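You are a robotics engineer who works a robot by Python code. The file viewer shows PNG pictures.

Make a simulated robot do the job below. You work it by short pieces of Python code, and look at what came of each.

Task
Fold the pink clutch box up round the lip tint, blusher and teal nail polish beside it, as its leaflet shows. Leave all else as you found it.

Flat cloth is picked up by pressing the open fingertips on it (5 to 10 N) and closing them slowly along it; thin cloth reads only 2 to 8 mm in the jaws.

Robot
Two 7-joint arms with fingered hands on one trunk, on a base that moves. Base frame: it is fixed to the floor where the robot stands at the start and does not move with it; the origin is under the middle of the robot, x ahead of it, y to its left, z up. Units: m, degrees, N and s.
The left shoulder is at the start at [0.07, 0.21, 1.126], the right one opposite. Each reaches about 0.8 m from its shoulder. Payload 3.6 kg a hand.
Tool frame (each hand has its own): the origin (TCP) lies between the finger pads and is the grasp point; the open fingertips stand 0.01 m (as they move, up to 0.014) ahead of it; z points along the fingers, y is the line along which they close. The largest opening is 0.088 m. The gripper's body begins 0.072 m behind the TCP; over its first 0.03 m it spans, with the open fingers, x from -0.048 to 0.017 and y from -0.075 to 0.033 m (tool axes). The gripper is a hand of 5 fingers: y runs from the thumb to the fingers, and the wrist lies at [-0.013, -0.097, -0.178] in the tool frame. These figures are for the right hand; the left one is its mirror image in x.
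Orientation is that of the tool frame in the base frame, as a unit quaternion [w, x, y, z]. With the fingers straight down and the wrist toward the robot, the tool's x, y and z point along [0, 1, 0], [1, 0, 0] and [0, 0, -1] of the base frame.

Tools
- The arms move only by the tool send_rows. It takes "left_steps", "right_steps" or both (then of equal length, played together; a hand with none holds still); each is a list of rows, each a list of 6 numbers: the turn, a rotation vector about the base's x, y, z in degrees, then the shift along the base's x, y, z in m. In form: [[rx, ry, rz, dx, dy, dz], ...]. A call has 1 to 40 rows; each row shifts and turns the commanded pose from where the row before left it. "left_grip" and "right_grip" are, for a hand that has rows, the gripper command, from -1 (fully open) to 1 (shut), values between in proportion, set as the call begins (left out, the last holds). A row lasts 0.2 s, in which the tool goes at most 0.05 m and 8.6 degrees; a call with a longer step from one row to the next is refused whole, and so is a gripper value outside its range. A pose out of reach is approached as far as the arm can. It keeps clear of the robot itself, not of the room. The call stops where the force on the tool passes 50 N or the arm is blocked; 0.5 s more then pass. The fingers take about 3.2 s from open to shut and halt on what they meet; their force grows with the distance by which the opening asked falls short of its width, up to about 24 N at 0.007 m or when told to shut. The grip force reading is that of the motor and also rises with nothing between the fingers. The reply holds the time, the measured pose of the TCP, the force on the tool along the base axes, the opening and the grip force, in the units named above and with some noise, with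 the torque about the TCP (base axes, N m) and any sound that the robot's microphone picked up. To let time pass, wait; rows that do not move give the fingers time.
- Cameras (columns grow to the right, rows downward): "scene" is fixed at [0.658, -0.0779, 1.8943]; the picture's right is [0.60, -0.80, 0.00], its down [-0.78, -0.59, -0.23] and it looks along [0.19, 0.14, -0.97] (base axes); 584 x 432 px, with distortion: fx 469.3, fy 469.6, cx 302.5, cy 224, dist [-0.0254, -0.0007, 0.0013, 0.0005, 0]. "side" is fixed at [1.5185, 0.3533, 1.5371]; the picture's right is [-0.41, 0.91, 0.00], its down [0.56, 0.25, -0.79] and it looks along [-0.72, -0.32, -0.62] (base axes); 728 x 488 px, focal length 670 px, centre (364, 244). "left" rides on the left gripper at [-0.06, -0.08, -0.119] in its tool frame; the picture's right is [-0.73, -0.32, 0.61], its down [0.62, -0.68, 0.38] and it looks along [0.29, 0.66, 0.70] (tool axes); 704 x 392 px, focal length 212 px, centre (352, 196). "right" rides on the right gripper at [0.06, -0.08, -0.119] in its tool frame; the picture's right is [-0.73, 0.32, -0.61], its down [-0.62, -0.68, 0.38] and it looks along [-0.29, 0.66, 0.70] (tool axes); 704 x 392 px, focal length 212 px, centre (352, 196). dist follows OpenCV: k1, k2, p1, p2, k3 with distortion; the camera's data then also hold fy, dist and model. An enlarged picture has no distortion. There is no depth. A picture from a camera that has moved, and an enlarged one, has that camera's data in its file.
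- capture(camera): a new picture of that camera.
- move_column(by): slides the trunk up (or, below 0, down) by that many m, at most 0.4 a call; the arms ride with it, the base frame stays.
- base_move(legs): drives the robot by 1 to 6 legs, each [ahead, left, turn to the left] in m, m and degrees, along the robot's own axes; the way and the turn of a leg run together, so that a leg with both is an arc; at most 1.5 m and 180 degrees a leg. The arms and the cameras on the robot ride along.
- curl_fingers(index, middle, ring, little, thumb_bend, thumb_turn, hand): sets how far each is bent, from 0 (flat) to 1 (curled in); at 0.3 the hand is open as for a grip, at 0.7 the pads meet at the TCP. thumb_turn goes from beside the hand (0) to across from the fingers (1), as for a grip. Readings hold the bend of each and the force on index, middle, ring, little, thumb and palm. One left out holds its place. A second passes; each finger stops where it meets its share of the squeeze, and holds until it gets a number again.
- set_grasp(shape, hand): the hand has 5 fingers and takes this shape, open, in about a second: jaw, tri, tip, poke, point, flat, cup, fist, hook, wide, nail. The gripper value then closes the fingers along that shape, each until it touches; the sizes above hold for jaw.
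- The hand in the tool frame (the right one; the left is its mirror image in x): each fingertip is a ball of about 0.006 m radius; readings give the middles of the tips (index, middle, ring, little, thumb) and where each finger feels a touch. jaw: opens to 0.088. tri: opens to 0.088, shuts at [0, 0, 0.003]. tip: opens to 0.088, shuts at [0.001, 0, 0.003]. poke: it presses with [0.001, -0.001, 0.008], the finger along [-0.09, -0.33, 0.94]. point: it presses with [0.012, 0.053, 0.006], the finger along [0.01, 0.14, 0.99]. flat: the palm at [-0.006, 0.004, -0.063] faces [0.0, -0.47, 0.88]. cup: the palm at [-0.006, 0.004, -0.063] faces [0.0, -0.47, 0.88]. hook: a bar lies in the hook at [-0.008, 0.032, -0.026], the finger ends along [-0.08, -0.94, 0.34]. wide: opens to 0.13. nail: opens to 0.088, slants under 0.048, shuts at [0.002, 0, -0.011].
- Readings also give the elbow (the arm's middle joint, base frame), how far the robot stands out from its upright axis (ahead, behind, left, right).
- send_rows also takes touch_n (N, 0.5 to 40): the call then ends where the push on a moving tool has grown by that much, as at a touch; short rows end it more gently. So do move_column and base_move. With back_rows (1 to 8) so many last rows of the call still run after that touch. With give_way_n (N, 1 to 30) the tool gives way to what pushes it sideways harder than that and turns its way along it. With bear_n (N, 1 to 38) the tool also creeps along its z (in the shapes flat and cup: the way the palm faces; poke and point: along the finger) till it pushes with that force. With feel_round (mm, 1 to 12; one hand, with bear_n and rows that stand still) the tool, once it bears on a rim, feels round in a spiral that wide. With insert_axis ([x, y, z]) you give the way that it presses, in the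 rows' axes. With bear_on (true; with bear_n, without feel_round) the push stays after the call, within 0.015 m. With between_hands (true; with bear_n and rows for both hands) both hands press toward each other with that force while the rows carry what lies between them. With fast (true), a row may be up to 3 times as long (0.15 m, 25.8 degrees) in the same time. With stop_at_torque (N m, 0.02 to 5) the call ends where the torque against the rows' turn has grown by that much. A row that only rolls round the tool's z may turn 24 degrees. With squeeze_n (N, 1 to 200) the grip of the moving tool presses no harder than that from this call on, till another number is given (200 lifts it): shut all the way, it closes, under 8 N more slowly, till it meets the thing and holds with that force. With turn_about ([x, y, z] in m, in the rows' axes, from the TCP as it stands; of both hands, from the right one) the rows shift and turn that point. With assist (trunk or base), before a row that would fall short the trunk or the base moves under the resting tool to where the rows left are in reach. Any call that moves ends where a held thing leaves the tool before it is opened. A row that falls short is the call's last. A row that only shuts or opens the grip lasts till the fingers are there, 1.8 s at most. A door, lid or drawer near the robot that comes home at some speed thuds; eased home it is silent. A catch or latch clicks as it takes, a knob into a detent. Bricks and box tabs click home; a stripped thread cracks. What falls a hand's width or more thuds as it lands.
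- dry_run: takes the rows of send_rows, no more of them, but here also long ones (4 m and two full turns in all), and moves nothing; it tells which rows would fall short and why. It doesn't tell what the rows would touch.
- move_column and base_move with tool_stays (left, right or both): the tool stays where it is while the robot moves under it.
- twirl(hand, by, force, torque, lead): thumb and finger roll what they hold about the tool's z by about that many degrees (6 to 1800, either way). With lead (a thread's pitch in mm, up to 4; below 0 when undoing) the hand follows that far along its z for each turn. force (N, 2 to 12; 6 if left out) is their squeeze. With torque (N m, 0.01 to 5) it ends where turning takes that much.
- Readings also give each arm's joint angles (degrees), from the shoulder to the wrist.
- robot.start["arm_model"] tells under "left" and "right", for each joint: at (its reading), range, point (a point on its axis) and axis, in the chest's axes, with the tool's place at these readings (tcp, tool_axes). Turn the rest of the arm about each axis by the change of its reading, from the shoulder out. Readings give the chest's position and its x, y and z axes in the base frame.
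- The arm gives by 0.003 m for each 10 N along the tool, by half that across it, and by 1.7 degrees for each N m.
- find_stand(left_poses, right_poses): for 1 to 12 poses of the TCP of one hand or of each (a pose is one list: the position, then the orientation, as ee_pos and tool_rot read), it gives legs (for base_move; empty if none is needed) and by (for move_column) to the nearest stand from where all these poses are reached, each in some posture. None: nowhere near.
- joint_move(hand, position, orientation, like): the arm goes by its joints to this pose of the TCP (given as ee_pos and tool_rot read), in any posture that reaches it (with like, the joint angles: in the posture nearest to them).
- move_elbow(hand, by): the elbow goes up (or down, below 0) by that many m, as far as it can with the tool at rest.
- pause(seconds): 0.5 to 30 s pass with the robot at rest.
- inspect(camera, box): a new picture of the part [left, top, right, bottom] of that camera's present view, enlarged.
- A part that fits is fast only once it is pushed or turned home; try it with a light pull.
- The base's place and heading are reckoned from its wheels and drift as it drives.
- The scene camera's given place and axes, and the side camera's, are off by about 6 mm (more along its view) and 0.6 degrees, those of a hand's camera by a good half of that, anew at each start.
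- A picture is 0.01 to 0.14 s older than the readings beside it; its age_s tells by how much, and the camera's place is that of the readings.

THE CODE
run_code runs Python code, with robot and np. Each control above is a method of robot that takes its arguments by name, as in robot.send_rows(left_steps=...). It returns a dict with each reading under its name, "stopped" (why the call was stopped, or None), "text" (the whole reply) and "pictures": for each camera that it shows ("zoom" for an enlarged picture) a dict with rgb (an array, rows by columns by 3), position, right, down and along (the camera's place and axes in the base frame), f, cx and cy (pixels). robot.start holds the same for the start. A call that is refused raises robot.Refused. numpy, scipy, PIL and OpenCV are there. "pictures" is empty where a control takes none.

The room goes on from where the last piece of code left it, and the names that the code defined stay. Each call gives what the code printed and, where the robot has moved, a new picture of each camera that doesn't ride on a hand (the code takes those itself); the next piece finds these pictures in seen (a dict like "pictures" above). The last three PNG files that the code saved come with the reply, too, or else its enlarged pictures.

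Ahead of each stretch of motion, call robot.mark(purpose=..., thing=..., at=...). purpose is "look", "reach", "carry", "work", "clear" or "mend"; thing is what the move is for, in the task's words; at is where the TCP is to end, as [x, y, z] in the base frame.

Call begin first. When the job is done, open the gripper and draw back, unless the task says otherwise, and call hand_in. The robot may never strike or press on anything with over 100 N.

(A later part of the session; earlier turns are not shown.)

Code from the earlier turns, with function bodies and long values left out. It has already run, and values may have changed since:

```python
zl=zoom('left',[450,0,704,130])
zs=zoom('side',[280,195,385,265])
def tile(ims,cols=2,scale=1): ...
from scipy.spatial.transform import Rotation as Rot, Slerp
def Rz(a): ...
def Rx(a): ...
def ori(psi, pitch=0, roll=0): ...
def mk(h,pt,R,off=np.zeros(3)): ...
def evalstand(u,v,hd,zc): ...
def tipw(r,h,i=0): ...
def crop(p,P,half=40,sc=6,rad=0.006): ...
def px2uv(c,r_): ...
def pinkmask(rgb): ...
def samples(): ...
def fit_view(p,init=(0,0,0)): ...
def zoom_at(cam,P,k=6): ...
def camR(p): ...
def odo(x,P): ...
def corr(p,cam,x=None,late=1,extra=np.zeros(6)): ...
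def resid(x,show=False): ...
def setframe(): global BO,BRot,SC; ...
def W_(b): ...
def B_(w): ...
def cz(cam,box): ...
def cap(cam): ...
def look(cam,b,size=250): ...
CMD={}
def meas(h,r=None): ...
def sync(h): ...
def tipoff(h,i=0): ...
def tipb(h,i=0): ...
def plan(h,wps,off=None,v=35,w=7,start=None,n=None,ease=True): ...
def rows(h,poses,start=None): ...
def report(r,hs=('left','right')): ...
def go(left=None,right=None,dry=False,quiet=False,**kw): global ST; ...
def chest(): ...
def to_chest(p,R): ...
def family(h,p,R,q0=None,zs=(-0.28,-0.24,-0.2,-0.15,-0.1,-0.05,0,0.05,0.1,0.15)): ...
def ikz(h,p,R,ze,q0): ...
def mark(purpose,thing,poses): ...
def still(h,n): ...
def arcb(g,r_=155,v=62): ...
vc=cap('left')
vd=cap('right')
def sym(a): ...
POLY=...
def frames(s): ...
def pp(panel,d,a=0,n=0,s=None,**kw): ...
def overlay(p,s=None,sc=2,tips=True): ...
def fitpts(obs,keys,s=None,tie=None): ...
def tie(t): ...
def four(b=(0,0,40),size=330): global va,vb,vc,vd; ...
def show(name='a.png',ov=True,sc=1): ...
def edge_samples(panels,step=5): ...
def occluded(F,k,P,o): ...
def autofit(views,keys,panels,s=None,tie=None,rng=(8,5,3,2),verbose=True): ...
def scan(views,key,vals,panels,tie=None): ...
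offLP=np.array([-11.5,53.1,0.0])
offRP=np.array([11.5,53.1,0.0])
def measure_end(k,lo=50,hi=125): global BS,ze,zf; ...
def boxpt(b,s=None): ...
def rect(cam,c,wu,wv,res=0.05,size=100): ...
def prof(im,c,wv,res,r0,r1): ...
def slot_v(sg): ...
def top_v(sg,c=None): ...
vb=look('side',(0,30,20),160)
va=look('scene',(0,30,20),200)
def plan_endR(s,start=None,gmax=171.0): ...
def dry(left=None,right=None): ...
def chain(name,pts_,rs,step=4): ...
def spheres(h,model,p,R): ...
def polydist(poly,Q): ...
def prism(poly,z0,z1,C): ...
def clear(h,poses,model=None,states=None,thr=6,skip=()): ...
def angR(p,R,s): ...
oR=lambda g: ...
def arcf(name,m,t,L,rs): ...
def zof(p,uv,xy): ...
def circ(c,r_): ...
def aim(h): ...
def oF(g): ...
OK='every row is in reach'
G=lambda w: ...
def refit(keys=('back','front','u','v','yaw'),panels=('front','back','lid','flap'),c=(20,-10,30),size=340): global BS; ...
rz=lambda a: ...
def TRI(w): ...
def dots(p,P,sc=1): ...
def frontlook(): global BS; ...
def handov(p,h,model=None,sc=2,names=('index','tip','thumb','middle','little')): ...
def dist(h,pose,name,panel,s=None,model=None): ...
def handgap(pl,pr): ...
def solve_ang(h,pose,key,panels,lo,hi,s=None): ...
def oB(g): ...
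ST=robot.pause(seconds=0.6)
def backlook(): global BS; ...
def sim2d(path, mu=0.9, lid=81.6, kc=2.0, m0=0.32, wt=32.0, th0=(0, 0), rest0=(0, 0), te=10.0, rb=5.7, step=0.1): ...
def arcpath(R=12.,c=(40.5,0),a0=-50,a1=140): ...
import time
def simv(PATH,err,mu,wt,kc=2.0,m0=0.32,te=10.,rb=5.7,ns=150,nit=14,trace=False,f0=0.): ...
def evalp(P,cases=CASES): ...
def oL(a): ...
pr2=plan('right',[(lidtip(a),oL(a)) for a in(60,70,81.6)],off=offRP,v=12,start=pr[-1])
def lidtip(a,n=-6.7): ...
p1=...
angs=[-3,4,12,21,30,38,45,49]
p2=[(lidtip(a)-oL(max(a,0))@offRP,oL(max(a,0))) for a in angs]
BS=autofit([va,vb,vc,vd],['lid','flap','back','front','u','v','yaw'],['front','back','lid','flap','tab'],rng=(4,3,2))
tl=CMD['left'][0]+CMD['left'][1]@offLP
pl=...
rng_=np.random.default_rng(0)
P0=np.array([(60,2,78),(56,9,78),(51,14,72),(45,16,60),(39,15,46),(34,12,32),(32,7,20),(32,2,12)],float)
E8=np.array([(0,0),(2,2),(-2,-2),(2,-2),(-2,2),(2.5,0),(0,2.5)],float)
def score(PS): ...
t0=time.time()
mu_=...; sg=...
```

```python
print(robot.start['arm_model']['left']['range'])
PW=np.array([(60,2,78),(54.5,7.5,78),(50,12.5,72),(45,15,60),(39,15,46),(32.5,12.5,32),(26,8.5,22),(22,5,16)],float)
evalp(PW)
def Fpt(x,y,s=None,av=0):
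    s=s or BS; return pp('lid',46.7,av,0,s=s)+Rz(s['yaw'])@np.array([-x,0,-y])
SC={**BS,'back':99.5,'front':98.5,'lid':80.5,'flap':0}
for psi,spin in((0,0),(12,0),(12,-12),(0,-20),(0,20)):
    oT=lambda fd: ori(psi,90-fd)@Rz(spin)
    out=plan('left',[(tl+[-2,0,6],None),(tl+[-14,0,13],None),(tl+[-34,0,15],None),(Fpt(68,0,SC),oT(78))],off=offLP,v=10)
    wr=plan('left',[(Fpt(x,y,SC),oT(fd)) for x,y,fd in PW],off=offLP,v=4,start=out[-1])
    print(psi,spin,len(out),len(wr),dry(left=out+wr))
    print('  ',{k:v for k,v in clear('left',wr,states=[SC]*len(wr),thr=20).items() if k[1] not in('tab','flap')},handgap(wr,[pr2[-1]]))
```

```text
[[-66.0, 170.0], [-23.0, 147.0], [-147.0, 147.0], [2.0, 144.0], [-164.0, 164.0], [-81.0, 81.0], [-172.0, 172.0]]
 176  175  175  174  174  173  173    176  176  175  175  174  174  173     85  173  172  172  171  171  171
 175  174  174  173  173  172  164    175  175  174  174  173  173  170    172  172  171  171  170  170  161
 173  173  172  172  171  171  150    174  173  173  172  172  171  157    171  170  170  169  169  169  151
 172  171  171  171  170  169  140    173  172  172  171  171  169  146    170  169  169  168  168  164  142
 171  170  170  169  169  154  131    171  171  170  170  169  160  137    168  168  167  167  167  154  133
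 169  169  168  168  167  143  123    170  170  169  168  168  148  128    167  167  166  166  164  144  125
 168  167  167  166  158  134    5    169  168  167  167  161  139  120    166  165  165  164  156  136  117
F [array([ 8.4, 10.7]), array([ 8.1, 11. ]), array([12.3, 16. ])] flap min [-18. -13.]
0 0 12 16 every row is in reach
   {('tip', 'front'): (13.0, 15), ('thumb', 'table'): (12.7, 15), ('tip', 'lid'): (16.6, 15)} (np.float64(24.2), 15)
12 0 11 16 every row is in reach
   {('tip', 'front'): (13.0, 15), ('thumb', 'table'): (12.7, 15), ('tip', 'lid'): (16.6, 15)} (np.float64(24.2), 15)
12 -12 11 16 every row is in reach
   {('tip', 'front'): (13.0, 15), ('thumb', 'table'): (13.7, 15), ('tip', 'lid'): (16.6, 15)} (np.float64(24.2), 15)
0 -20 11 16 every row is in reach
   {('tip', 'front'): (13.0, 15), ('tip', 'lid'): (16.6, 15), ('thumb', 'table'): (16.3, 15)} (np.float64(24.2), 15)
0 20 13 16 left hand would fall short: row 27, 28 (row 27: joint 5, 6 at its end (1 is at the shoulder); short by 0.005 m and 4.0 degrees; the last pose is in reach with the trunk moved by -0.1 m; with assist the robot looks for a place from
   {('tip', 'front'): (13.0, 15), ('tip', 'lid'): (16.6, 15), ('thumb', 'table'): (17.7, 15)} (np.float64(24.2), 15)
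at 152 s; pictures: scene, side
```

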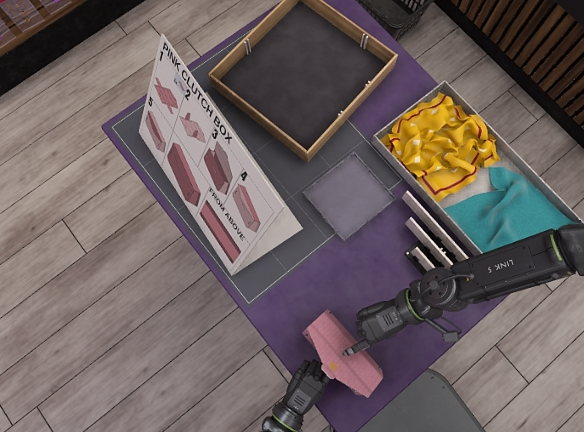

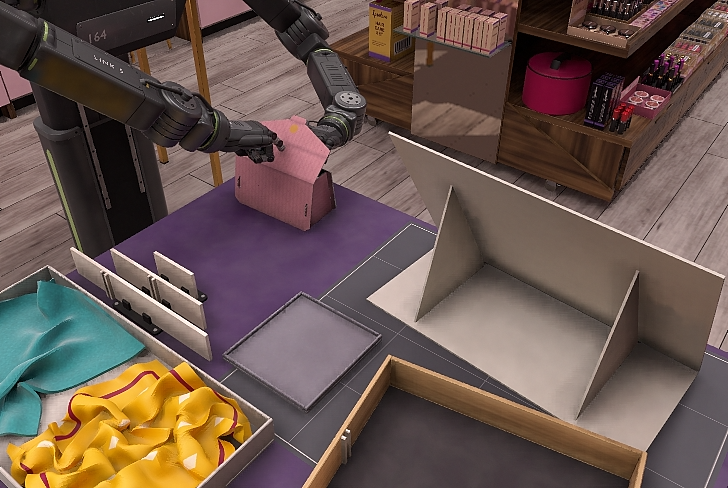

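```python
oT=lambda fd: ori(12,90-fd)@Rz(-8)
out=plan('left',[(tl+[-2,0,6],None),(tl+[-14,0,14],None),(tl+[-34,0,16],None)],off=offLP,v=7,ease=False)
out+=plan('left',[(Fpt(68,0,SC),oT(78))],off=offLP,v=12,start=out[-1])
tr_=CMD['right'][0]+CMD['right'][1]@offRP; Bc=np.array([26.,-12.3,89.2]); rel=tr_-Bc; a0=np.degrees(np.arctan2(rel[2],-rel[0])); r0=np.hypot(rel[0],rel[2]); print(tr_,a0,r0)
a1=np.degrees(np.arctan2(7.0,33.2)); r1=np.hypot(7,33.2)
ks=[.1,.27,.46,.65,.82,.94,1.]
pr=[]; 
for k in ks:
    a=np.radians(a0+(a1-a0)*k); rr=r0+(r1-r0)*k; R_=oL(49+(81.6-49)*k)
    pr.append((np.array([Bc[0]-rr*np.cos(a),tr_[1],Bc[2]+rr*np.sin(a)])-R_@offRP,R_))
n0=len(out)-4; prr=still('right',n0)+pr; sts=[BS]*n0+[{**BS,'lid':40+40*k} for k in ks]
oo=out+[out[-1]]*(len(prr)-len(out)); c=clear('left',oo,states=sts,thr=9); print(len(out),c,handgap(oo,prr))
if dry(left=oo,right=prr)==OK and min(v[0] for v in c.values())>2.5:
    mark('work','lid of the pink clutch box',prr)
    r=go(left=oo,right=prr)
    four((-20,-12,80),260); print(scan([va,vb],'lid',np.arange(60,95,0.5),['lid','flap','tab']))
    BS=autofit([va,vb],['lid','flap','back','u','v','yaw'],['front','back','lid','flap','tab']); show()
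```

```text
[  1.3607 -12.5626 115.1227] 46.45396634818206 35.7642378911935
13 {('thumb', 'front'): (3.8, 0), ('tip', 'front'): (4.9, 3), ('index', 'front'): (4.4, 0)} (np.float64(10.1), 0)
stopped: None | time: 157.0 | right_touch: [[0.0129, 0.0545, 0.0045], -, -, -, -]
  left tcp [-141.2  -19.7   75.4] tip [-89.3 -12.1  86. ] err [-0.6  1.4 -2.8] 0.2deg F [-0.63  0.07 -0.3 ] ff [0.0, 0.1, 0.0, 0.0, 0.0, 0.0] w 0.0805 q [ 37  72 -56 120  95 -38 -34] elb [-472. -257.  286.]
  right tcp [ 46.2 -14.4  96.4] tip [ -8.2 -12.4  96.7] err [-0.9  0.8  0.2] 0.4deg F [ 0.34 -0.64  1.6 ] ff [2.2, 0.0, 0.0, 0.0, 0.0, 0.0] w 0.0 q [ 120   13 -147  109   13    8   92] elb [ 304. -140.  498.]
73.5
n {(0, 'back'): 32, (0, 'lid'): 18, (0, 'flap'): 32, (0, 'tab'): 9, (1, 'back'): 27, (1, 'lid'): 13, (1, 'flap'): 20, (1, 'tab'): 9} med res 0.24
{'u': 2.9, 'v': -12.6, 'yaw': 0.8, 'tb': 0, 'tf': 0, 'endL': 88.6, 'endR': 90.8, 'front': 99.2, 'back': 100.4, 'lid': 75.1, 'flap': -0.6, 'tab': 0}
at 157 s; pictures: scene, side, a.png
```

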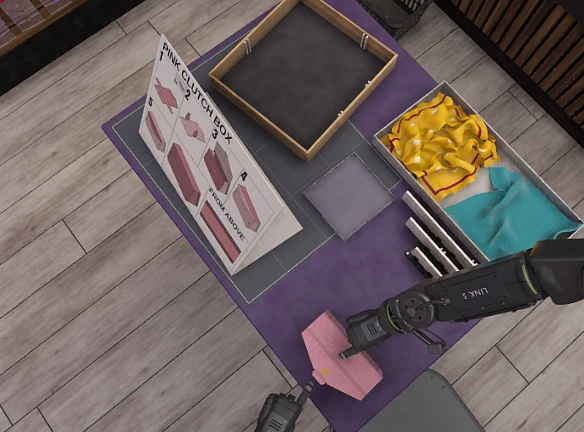

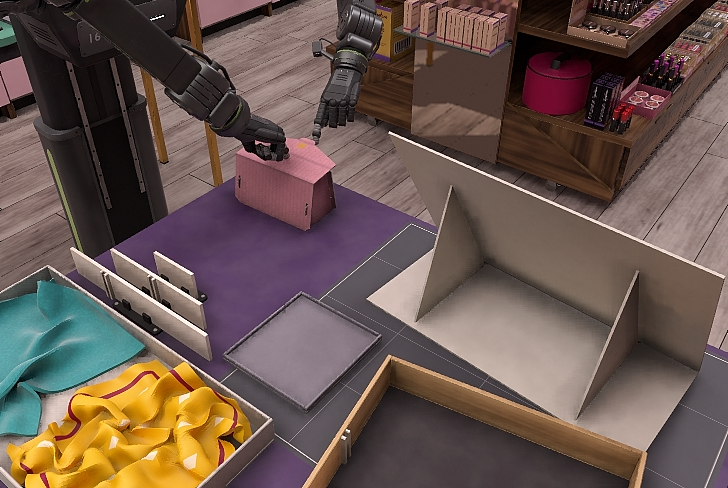

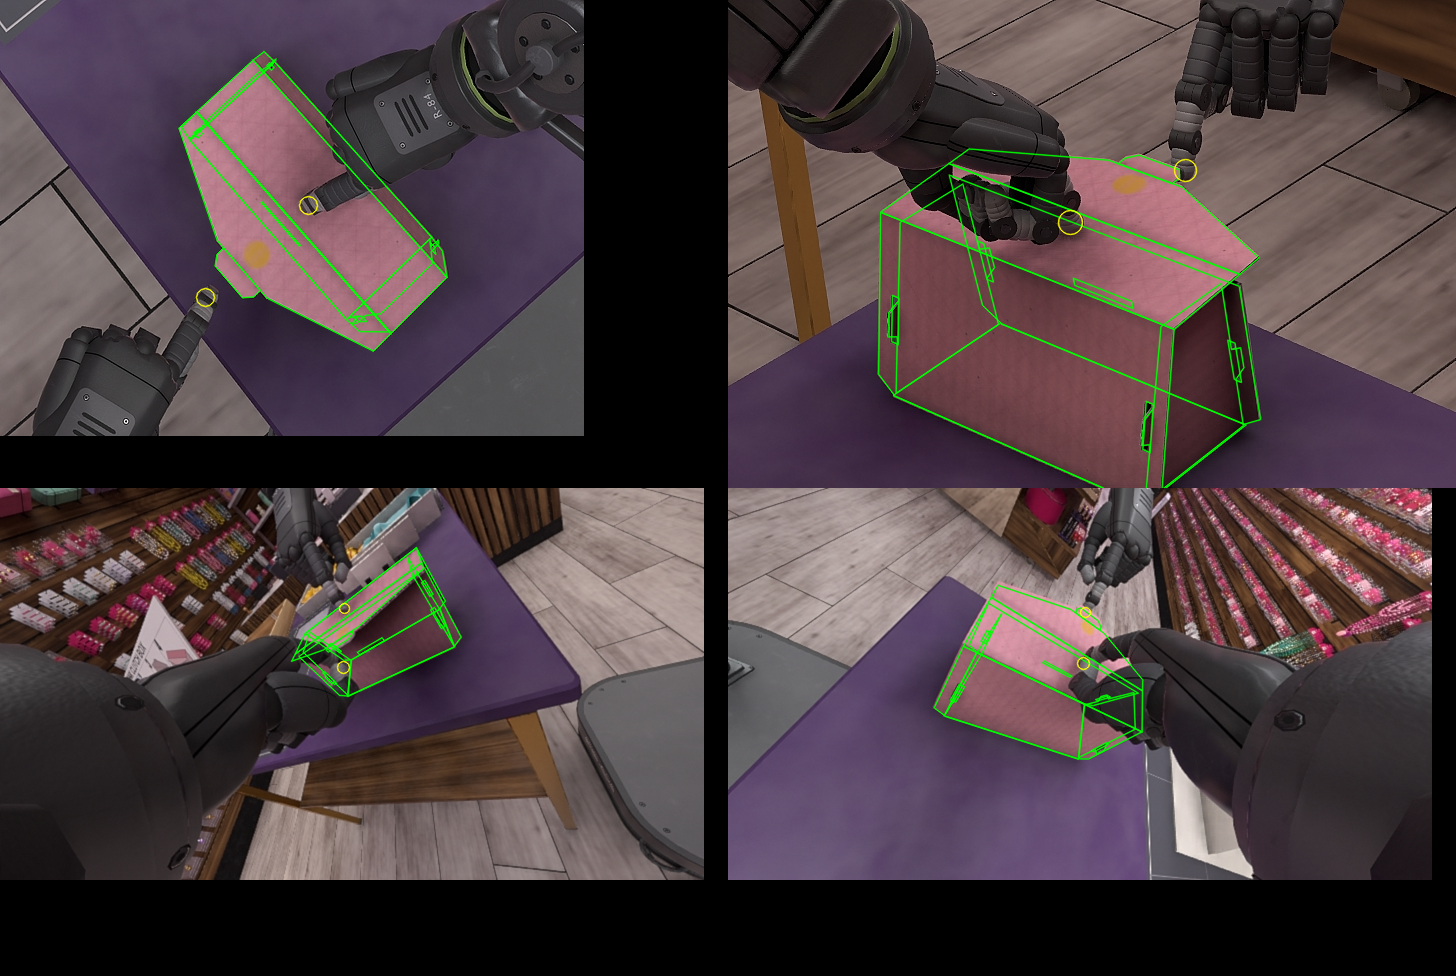

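```python
ps=still('right',4); mark('work','lid of the pink clutch box',ps)
r=go(right=ps,bear_n=10,bear_on=True,insert_axis=[0,0,-1])
four((-30,-12,80),230)
BS=autofit([va,vb],['lid','flap','back','u','v','yaw'],['back','lid','flap','tab'])
BS=autofit([va,vb,vc],['lid','flap','back','front','u','v','yaw'],['front','back','lid','flap','tab'],rng=(4,3,2)); show()
print(pp('lid',46.7),pp('tab',0),pp('tab',10.6),tipb('left'),tipb('right'))
tile([look('left',pp('tab',5),70),look('scene',pp('tab',5),60),look('side',pp('tab',5),60),look('side',pp('lid',40,80),60)]).save('b.png')
```

```text
stopped: None | time: 158.1 | right_still pressing with: 10 | right_touch: [[0.0127, 0.0552, 0.004], -, -, -, -]
  left tcp [-141.1  -19.6   75.4] tip [-89.2 -12.1  86. ] err [-0.5  1.4 -2.8] 0.2deg F [-0.01  0.1  -0.22] ff [0.0, 0.1, 0.1, 0.0, 0.1, 0.1] w 0.0805 q [ 37  72 -56 120  95 -38 -34] elb [-472. -257.  286.]
  right tcp [ 45.9 -14.1  93.7] tip [ -8.5 -12.1  94. ] err [-1.1  1.1 -2.5] 0.4deg F [ 0.19 -0.09  2.88] ff [4.1, 0.0, 0.0, 0.0, 0.0, 0.0] w 0.0806 q [ 119   13 -147  108   13    7   91] elb [ 302. -137.  495.]
n {(0, 'back'): 32, (0, 'lid'): 18, (0, 'flap'): 32, (0, 'tab'): 9, (1, 'back'): 28, (1, 'lid'): 12, (1, 'flap'): 20, (1, 'tab'): 9} med res 0.24
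{'u': 2.8, 'v': -12.6, 'yaw': 0.8, 'tb': 0, 'tf': 0, 'endL': 88.6, 'endR': 90.8, 'front': 99.2, 'back': 100.3, 'lid': 81.0, 'flap': -0.7, 'tab': 0}
n {(0, 'back'): 32, (0, 'lid'): 18, (0, 'flap'): 32, (0, 'tab'): 9, (1, 'back'): 28, (1, 'lid'): 12, (1, 'flap'): 20, (1, 'tab'): 9, (2, 'front'): 26, (2, 'back'): 3, (2, 'lid'): 12, (2, 'flap'): 13, (2, 'tab'): 1} med res 0.24
{'u': 2.7, 'v': -12.7, 'yaw': 0.8, 'tb': 0, 'tf': 0, 'endL': 88.6, 'endR': 90.8, 'front': 98.4, 'back': 100.3, 'lid': 81.3, 'flap': -1.0, 'tab': 0}
[-22.0409 -12.9993  87.931 ] [-62.5351 -13.563   87.5353] [-73.1335 -13.7105  87.4317] [-89.1631 -12.067   86.0175] [ -8.4798 -12.1172  93.9592]
at 158 s; pictures: scene, side, a.png, b.png
```

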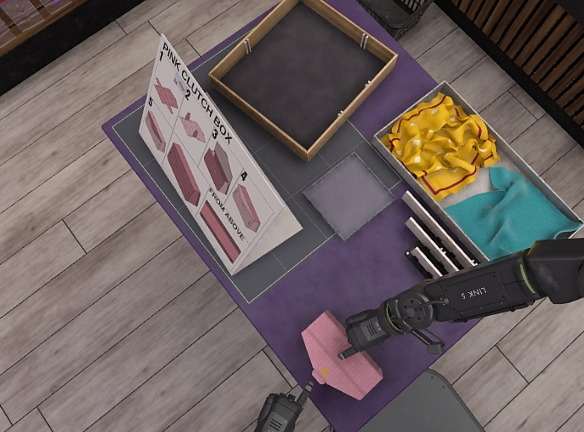

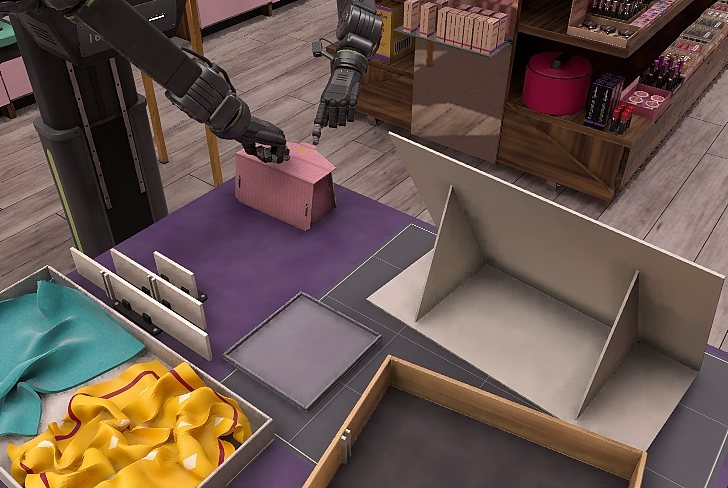

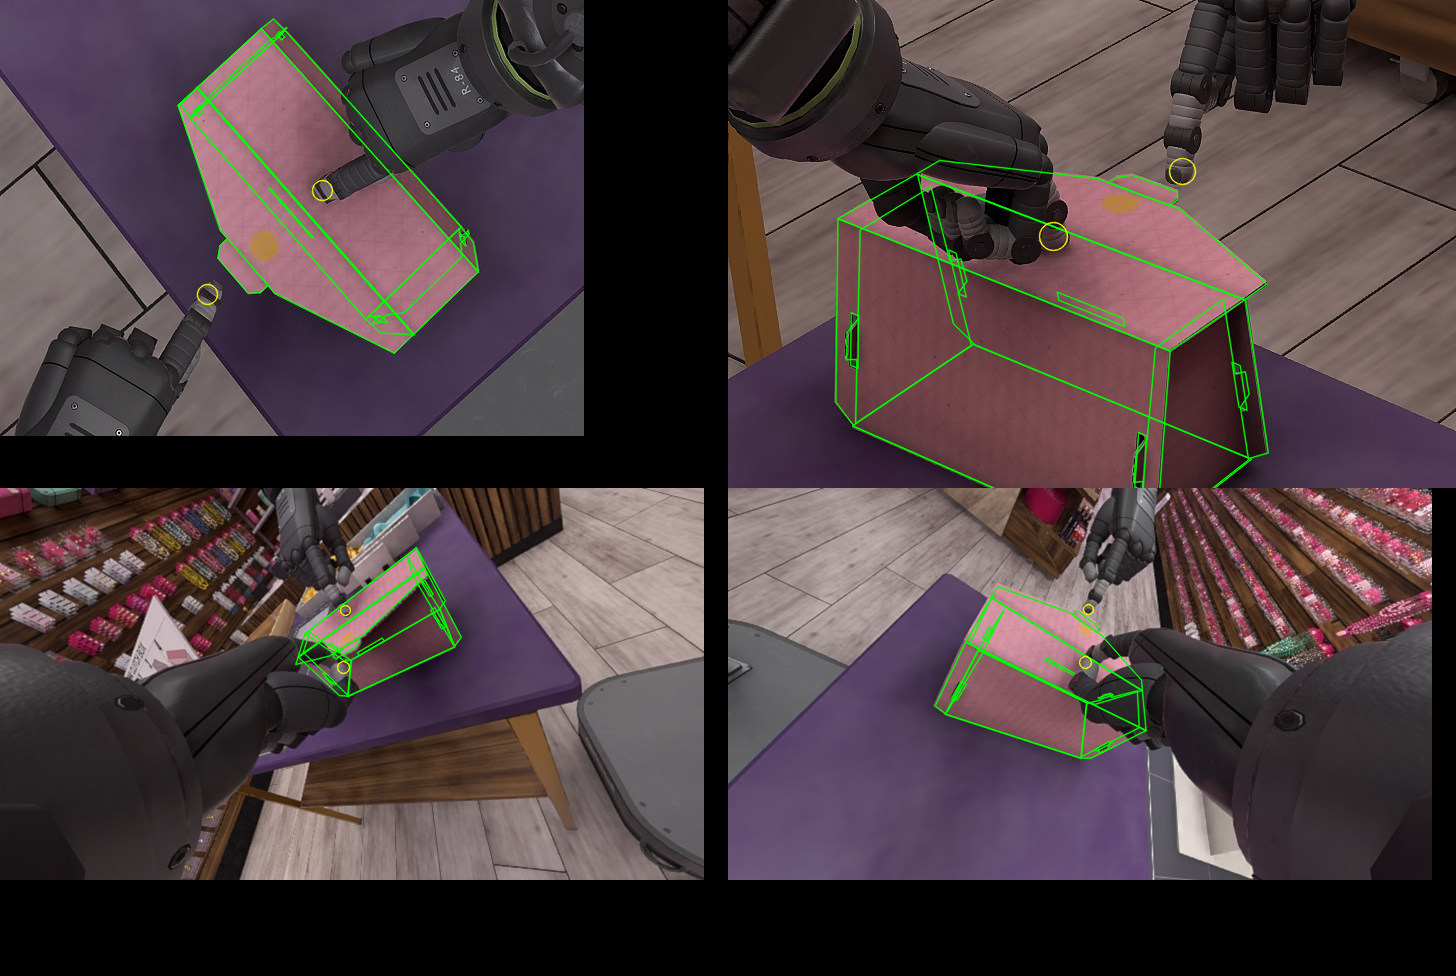

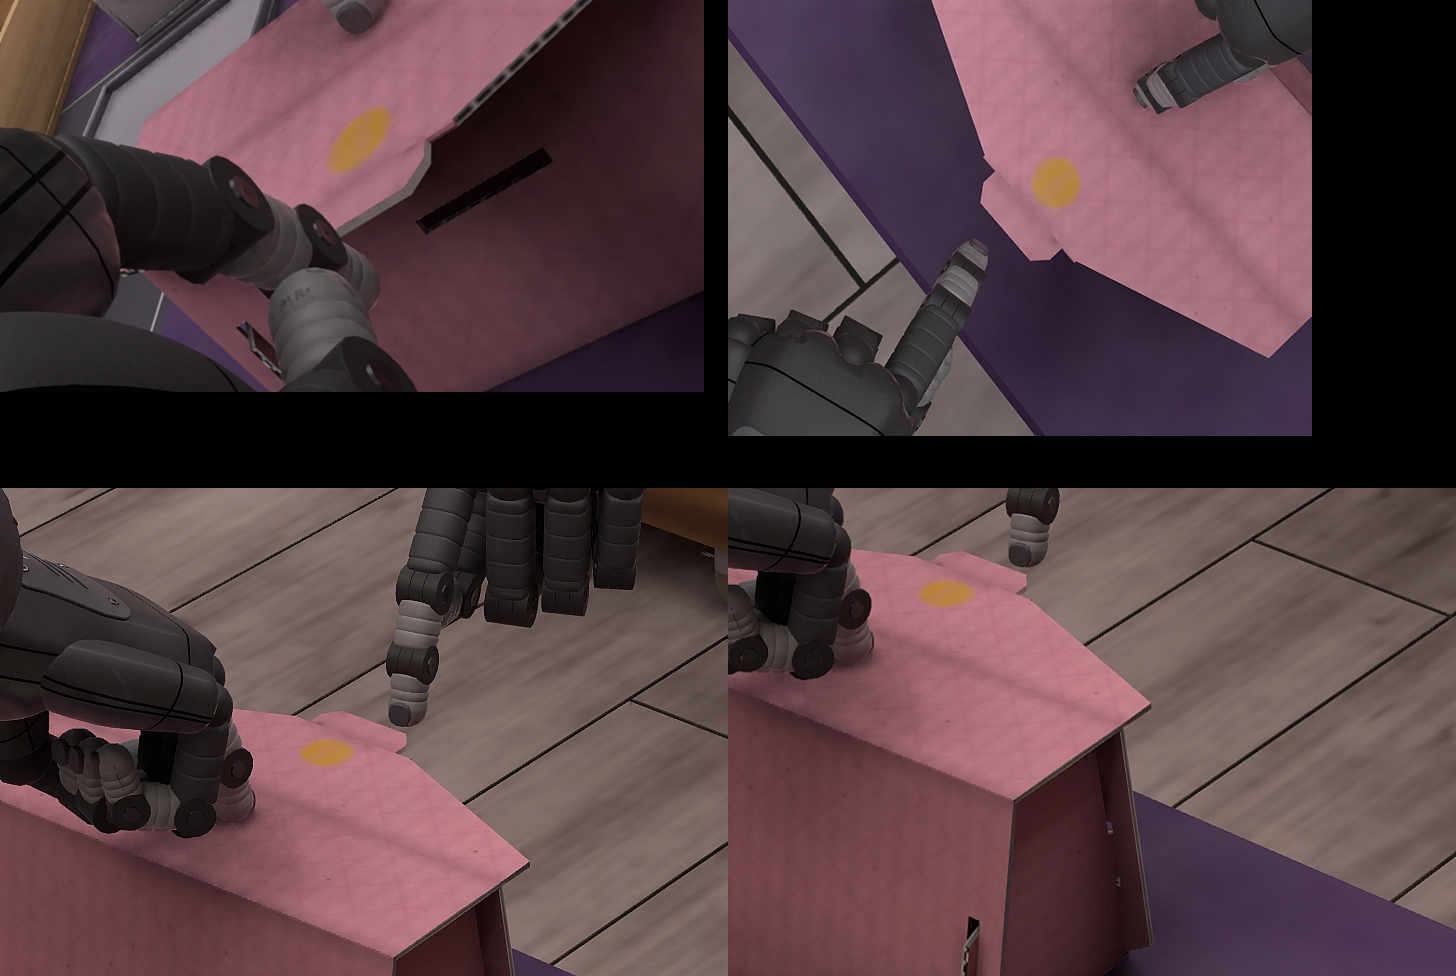

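```python
print(POLY['endL'].round(1).tolist())
eL=np.array([-0.3,0.7,-1.8])
ps=plan('left',[(Fpt(59.5,3)-eL,oT(78))],off=offLP,n=3)
mark('reach','tab of the flap',ps)
r=go(left=ps)
def tablook(keys=('lid','flap','back','u','v','yaw'),pan=('back','lid','flap')):
    global BS,zl,zs,zd
    four((-30,-12,80),230)
    BS=autofit([va,vb,vc],list(keys),list(pan),rng=(8,5,3,2))
    print('F',pp('lid',46.7).round(1),'T',pp('tab',0).round(1),'tip',pp('tab',10.6).round(1),'L',tipb('left').round(1),'R',tipb('right').round(1))
    zl,zs,zd=look('left',pp('tab',0),70),look('scene',pp('tab',0),60),look('side',pp('lid',46,50),60)
    show(); tile([zl,zs,overlay(zl),zd]).save('b.png')
tablook()
```

```text
[[0.5, 36.4], [29.6, 31.3], [32.7, 37.1], [44.8, 34.9], [47.6, 28.0], [86.4, 21.2], [86.4, -21.2], [47.6, -28.0], [44.8, -34.9], [32.7, -37.1], [29.6, -31.3], [0.5, -36.4]]
stopped: None | time: 160.2 | right_still pressing with: 10 | right_touch: [[0.0129, 0.0566, 0.0035], -, -, -, -]
  left tcp [-136.1  -20.8   74. ] tip [-84.1 -13.2  84.6] err [-2.2  0.8 -1.5] 0.3deg F [-0.4   0.43 -0.4 ] ff [0.0, 0.0, 0.0, 0.0, 0.0, 0.0] w 0.0805 q [ 37  71 -56 120  93 -38 -32] elb [-470. -252.  279.]
  right tcp [ 45.  -14.1  92. ] tip [-10.2 -11.8  93.9] err [-0.9  0.  -1.7] 0.7deg F [ 2.2  -1.16  7.9 ] ff [8.0, 0.0, 0.0, 0.0, 0.1, 0.1] w 0.0002 q [ 118   14 -146  108   12    7   91] elb [ 304. -138.  489.]
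n {(0, 'back'): 32, (0, 'lid'): 18, (0, 'flap'): 32, (1, 'back'): 25, (1, 'lid'): 12, (1, 'flap'): 20, (2, 'back'): 4, (2, 'lid'): 11, (2, 'flap'): 19} med res 0.25
{'u': 2.2, 'v': -12.5, 'yaw': 0.8, 'tb': 0, 'tf': 0, 'endL': 88.6, 'endR': 90.8, 'front': 98.4, 'back': 100.5, 'lid': 81.1, 'flap': -0.6, 'tab': 0}
F [-22.8 -12.9  87.8] T [-63.3 -13.4  87.1] tip [-73.9 -13.6  87. ] L [-84.1 -13.2  84.6] R [-10.2 -11.8  93.9]
at 160 s; pictures: scene, side, a.png
```

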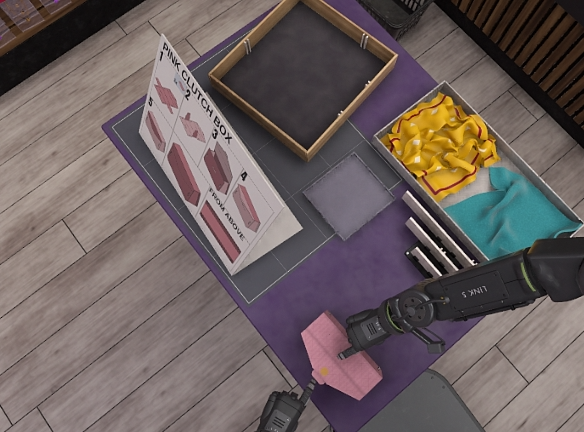

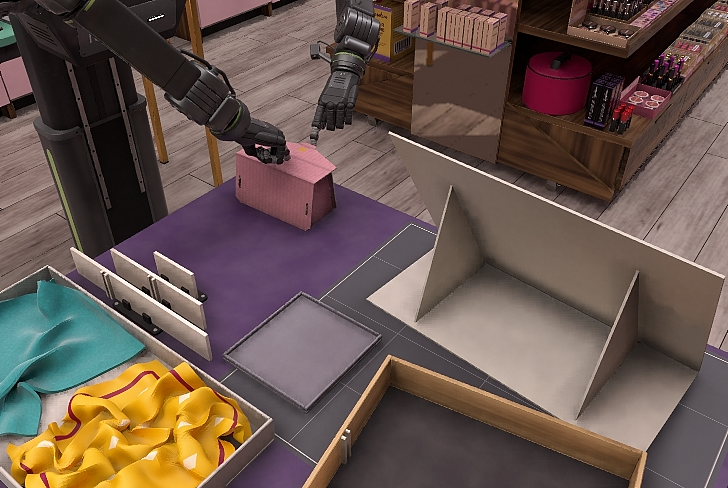

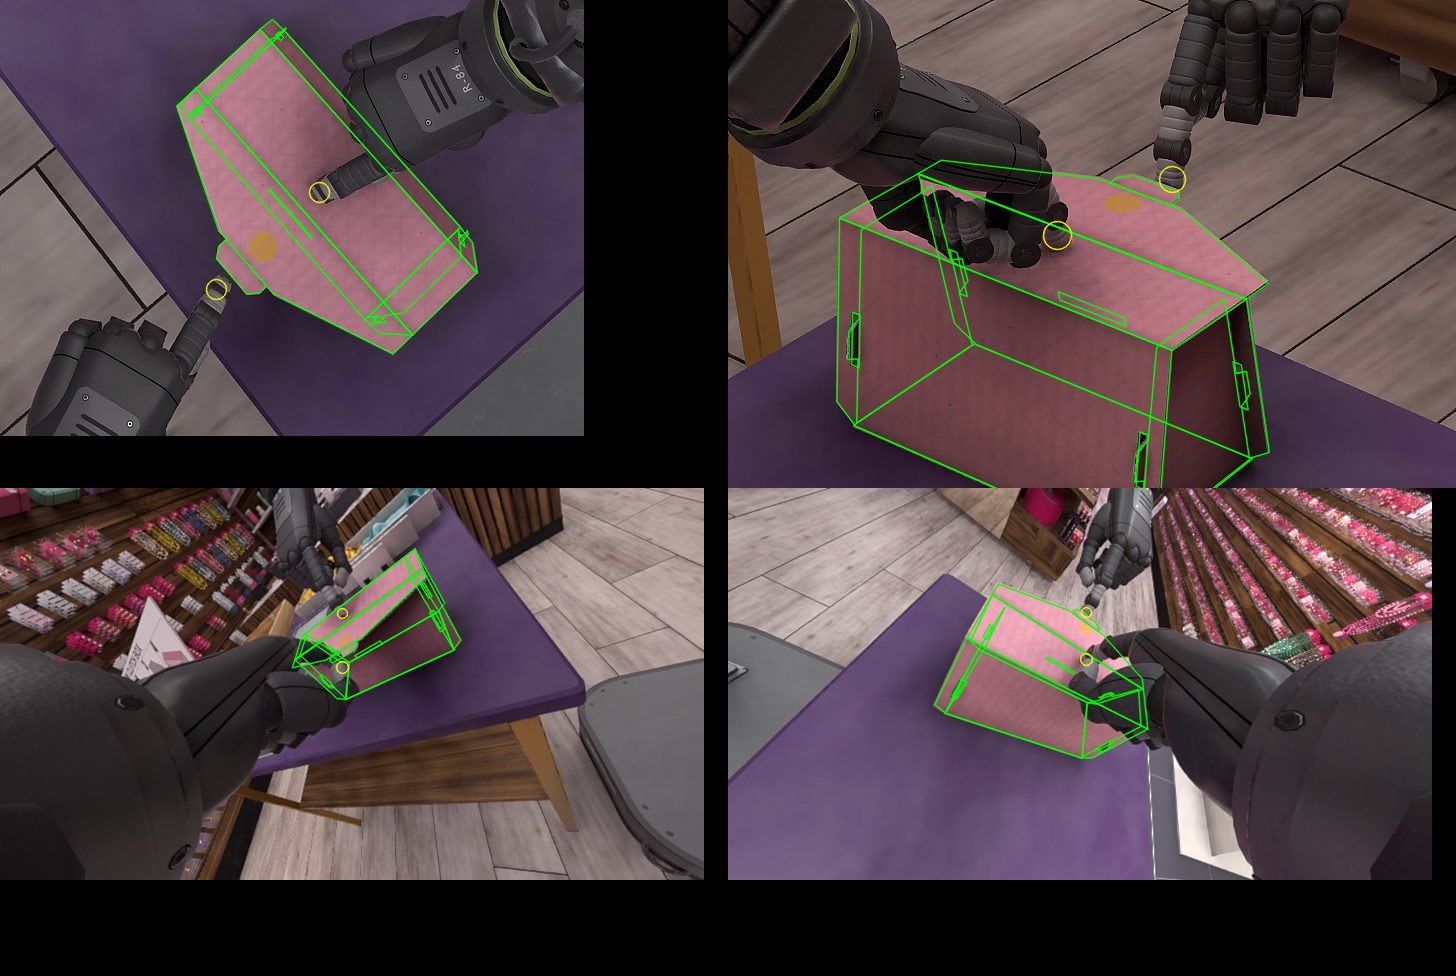

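```python
eL=np.array([-2.,0.6,-0.8])
ps=plan('left',[(Fpt(x,y)-eL,oT(fd)) for x,y,fd in[(57.5,4.5,78),(54.5,8.5,78),(49.5,13.5,72),(44.5,15.5,61)]],off=offLP,v=3.2,w=5)
print(len(ps))
if dry(left=ps)==OK:
    mark('work','tab of the flap',ps)
    r=go(left=ps)
    tablook(); tile([zl,zs,overlay(zl),zd]).save('c.png')
```

```text
9
stopped: None | time: 162.8 | left_touch: [[-0.0146, 0.055, -0.0122], -, -, -, -] | right_still pressing with: 10 | right_touch: [[0.0136, 0.0544, 0.0055], -, -, -, -]
  left tcp [-116.   -18.3   44.1] tip [-70.9 -11.8  69.4] err [-3.5  1.7 -2.8] 0.4deg F [-6.76 -0.44 -1.  ] ff [6.6, 0.0, 0.0, 0.1, 0.0, 0.0] w 0.0805 q [ 19  66 -46 112 123 -28 -70] elb [-461. -278.  237.]
  right tcp [ 45.1 -13.9  94. ] tip [ -7.  -11.1  95.7] err [-0.9  0.2  0.3] 1.1deg F [-0.31  0.03 11.4 ] ff [11.5, 0.1, 0.0, 0.1, 0.1, 0.0] w 0.0807 q [ 118   14 -146  108   12    7   90] elb [ 307. -136.  488.]
n {(0, 'back'): 32, (0, 'lid'): 18, (0, 'flap'): 32, (1, 'back'): 25, (1, 'lid'): 13, (1, 'flap'): 20, (2, 'back'): 1, (2, 'lid'): 6, (2, 'flap'): 6} med res 0.25
{'u': 3.7, 'v': -12.2, 'yaw': 0.8, 'tb': 0, 'tf': 0, 'endL': 88.6, 'endR': 90.8, 'front': 98.4, 'back': 99.9, 'lid': 81.8, 'flap': 0.7, 'tab': 0}
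F [-20.5 -12.6  87.9] T [-60.9 -13.1  86.1] tip [-71.5 -13.3  85.7] L [-70.9 -11.8  69.4] R [ -7.  -11.1  95.7]
at 163 s; pictures: scene, side, a.png
```

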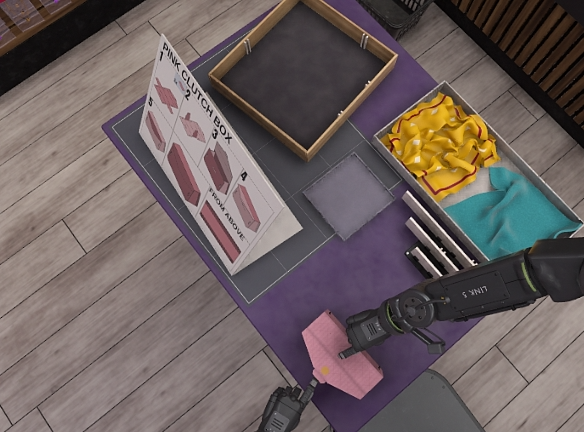

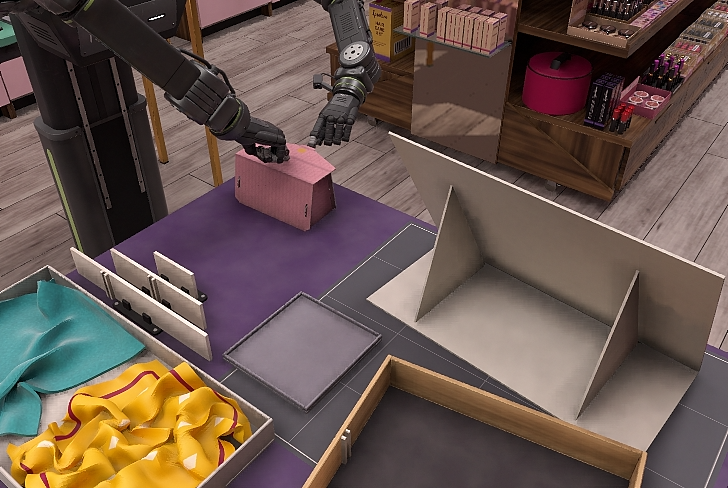

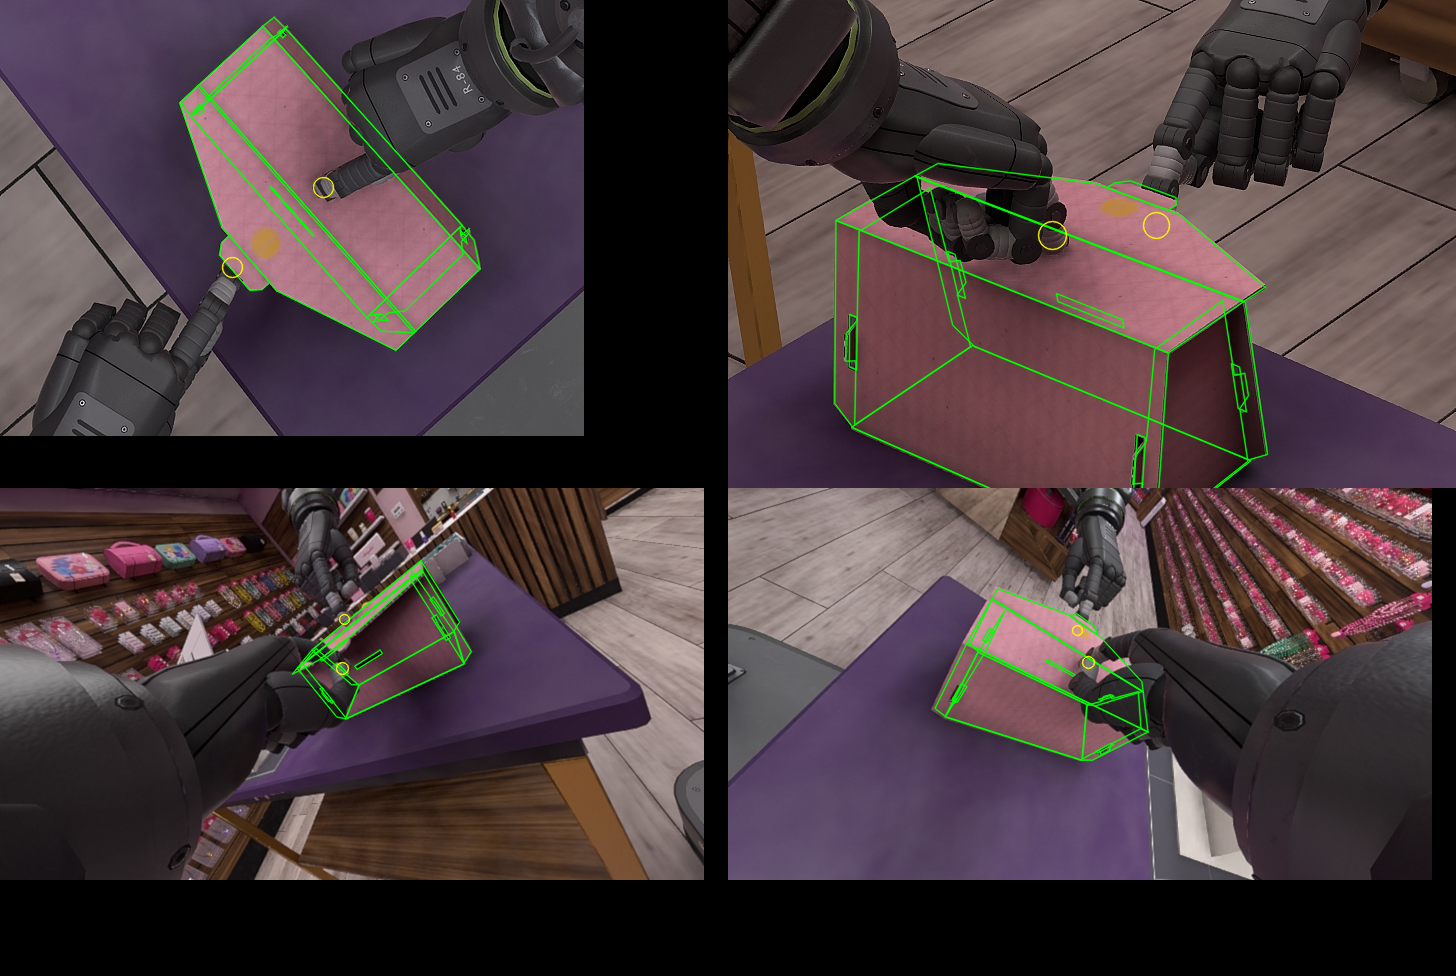

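```python
import os
print(os.getcwd(),[(f,os.path.getsize(f)) for f in os.listdir('.') if f.endswith('png')])
zl,zs,zd,zr=look('left',pp('tab',5),60),look('scene',pp('tab',5),60),look('side',pp('tab',5),60),look('right',pp('tab',5),60)
BS=autofit([zl,zs,zd],['tab','flap'],['flap','tab'],s={**BS,'tab':10},rng=(8,5,3,2))
print(pp('tab',0),pp('tab',10.6))
tile([zl,zs,overlay(zl),zd]).save('d.png')
```

```text
/workdir/runs/start0 [('a.png', 1586072), ('c.png', 2247292), ('left.png', 747765), ('b.png', 2247292), ('right.png', 747169)]
n {(1, 'flap'): 25, (1, 'tab'): 8, (2, 'flap'): 20, (2, 'tab'): 9} med res 0.26
{'u': 3.7, 'v': -12.2, 'yaw': 0.8, 'tb': 0, 'tf': 0, 'endL': 88.6, 'endR': 90.8, 'front': 98.4, 'back': 99.9, 'lid': 81.8, 'flap': 0.7, 'tab': 11.6}
[-60.9287 -13.1446  86.1117] [-71.2081 -13.2899  83.5287]
at 163 s; pictures: none, as the robot has not moved
```

```python
tile([zl,overlay(zl)]).save('b.png'); tile([zs,zd]).save('c.png')
print(ST['text'])
```

```text
time: 162.8
left_ee_pos: [0.5712, -0.1415, 0.9042]
left_tool_rot: [0.189, 0.634, 0.731, 0.166]
left_wrist_force: [-6.7, 1.0, -1.0]
left_ft_torque: [-0.06, -0.25, -0.02]
left_width: 0.0805
left_grasp_force: 0.0
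left_shape: point
left_bend: [0.3, 1.0, 1.0, 1.0, 1.0, 0.87]
left_finger forces: [6.6, 0.0, 0.0, 0.1, 0.0, 0.0]
left_fingertips: [[-0.0105, 0.0511, 0.0], [0.0079, -0.0051, -0.0477], [0.0207, -0.0083, -0.0529], [0.0309, -0.0076, -0.0563], [-0.0148, 0.0259, -0.0233]]
left_touch: [[-0.0146, 0.055, -0.0122], -, -, -, -]
left_joint angles: [18.8, 66.3, -46.5, 111.6, 123.3, -28.3, -69.8]
left_elbow: [0.1787, -0.3227, 1.0976]
right_ee_pos: [0.7296, -0.1713, 0.9541]
right_tool_rot: [-0.008, -0.52, 0.854, 0.01]
right_wrist_force: [-0.3, 0.1, 11.4]
right_still pressing with: 10
right_ft_torque: [0.13, 0.62, 0.02]
right_width: 0.0807
right_grasp_force: 0.1
right_shape: point
right_bend: [0.3, 1.0, 1.0, 1.0, 0.99, 0.87]
right_finger forces: [11.5, 0.1, 0.0, 0.1, 0.1, 0.0]
right_fingertips: [[0.0109, 0.051, -0.0004], [-0.0074, -0.0058, -0.0483], [-0.0199, -0.0083, -0.0518], [-0.031, -0.0082, -0.0562], [0.0154, 0.0263, -0.0219]]
right_touch: [[0.0136, 0.0544, 0.0055], -, -, -, -]
right_joint angles: [118.4, 14.1, -146.1, 108.4, 12.4, 7.0, 90.4]
right_elbow: [0.9602, -0.346, 1.3485]
left joints allow a turn about the tool's z of: [170.0, -10.0]
trunk travel left (down, up): [-0.761, 0.179]
robot x, y, heading: [0.5986, -0.5947, 72.2]
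stands out: [0.498, 0.267, 0.56, 0.334]
chest position: [0.5974, -0.5935, 1.2262]
chest axes: [[0.3062, 0.952, -0.0012], [-0.952, 0.3062, -0.0018], [-0.0013, 0.0017, 1.0]]
at 163 s; pictures: c.png
```

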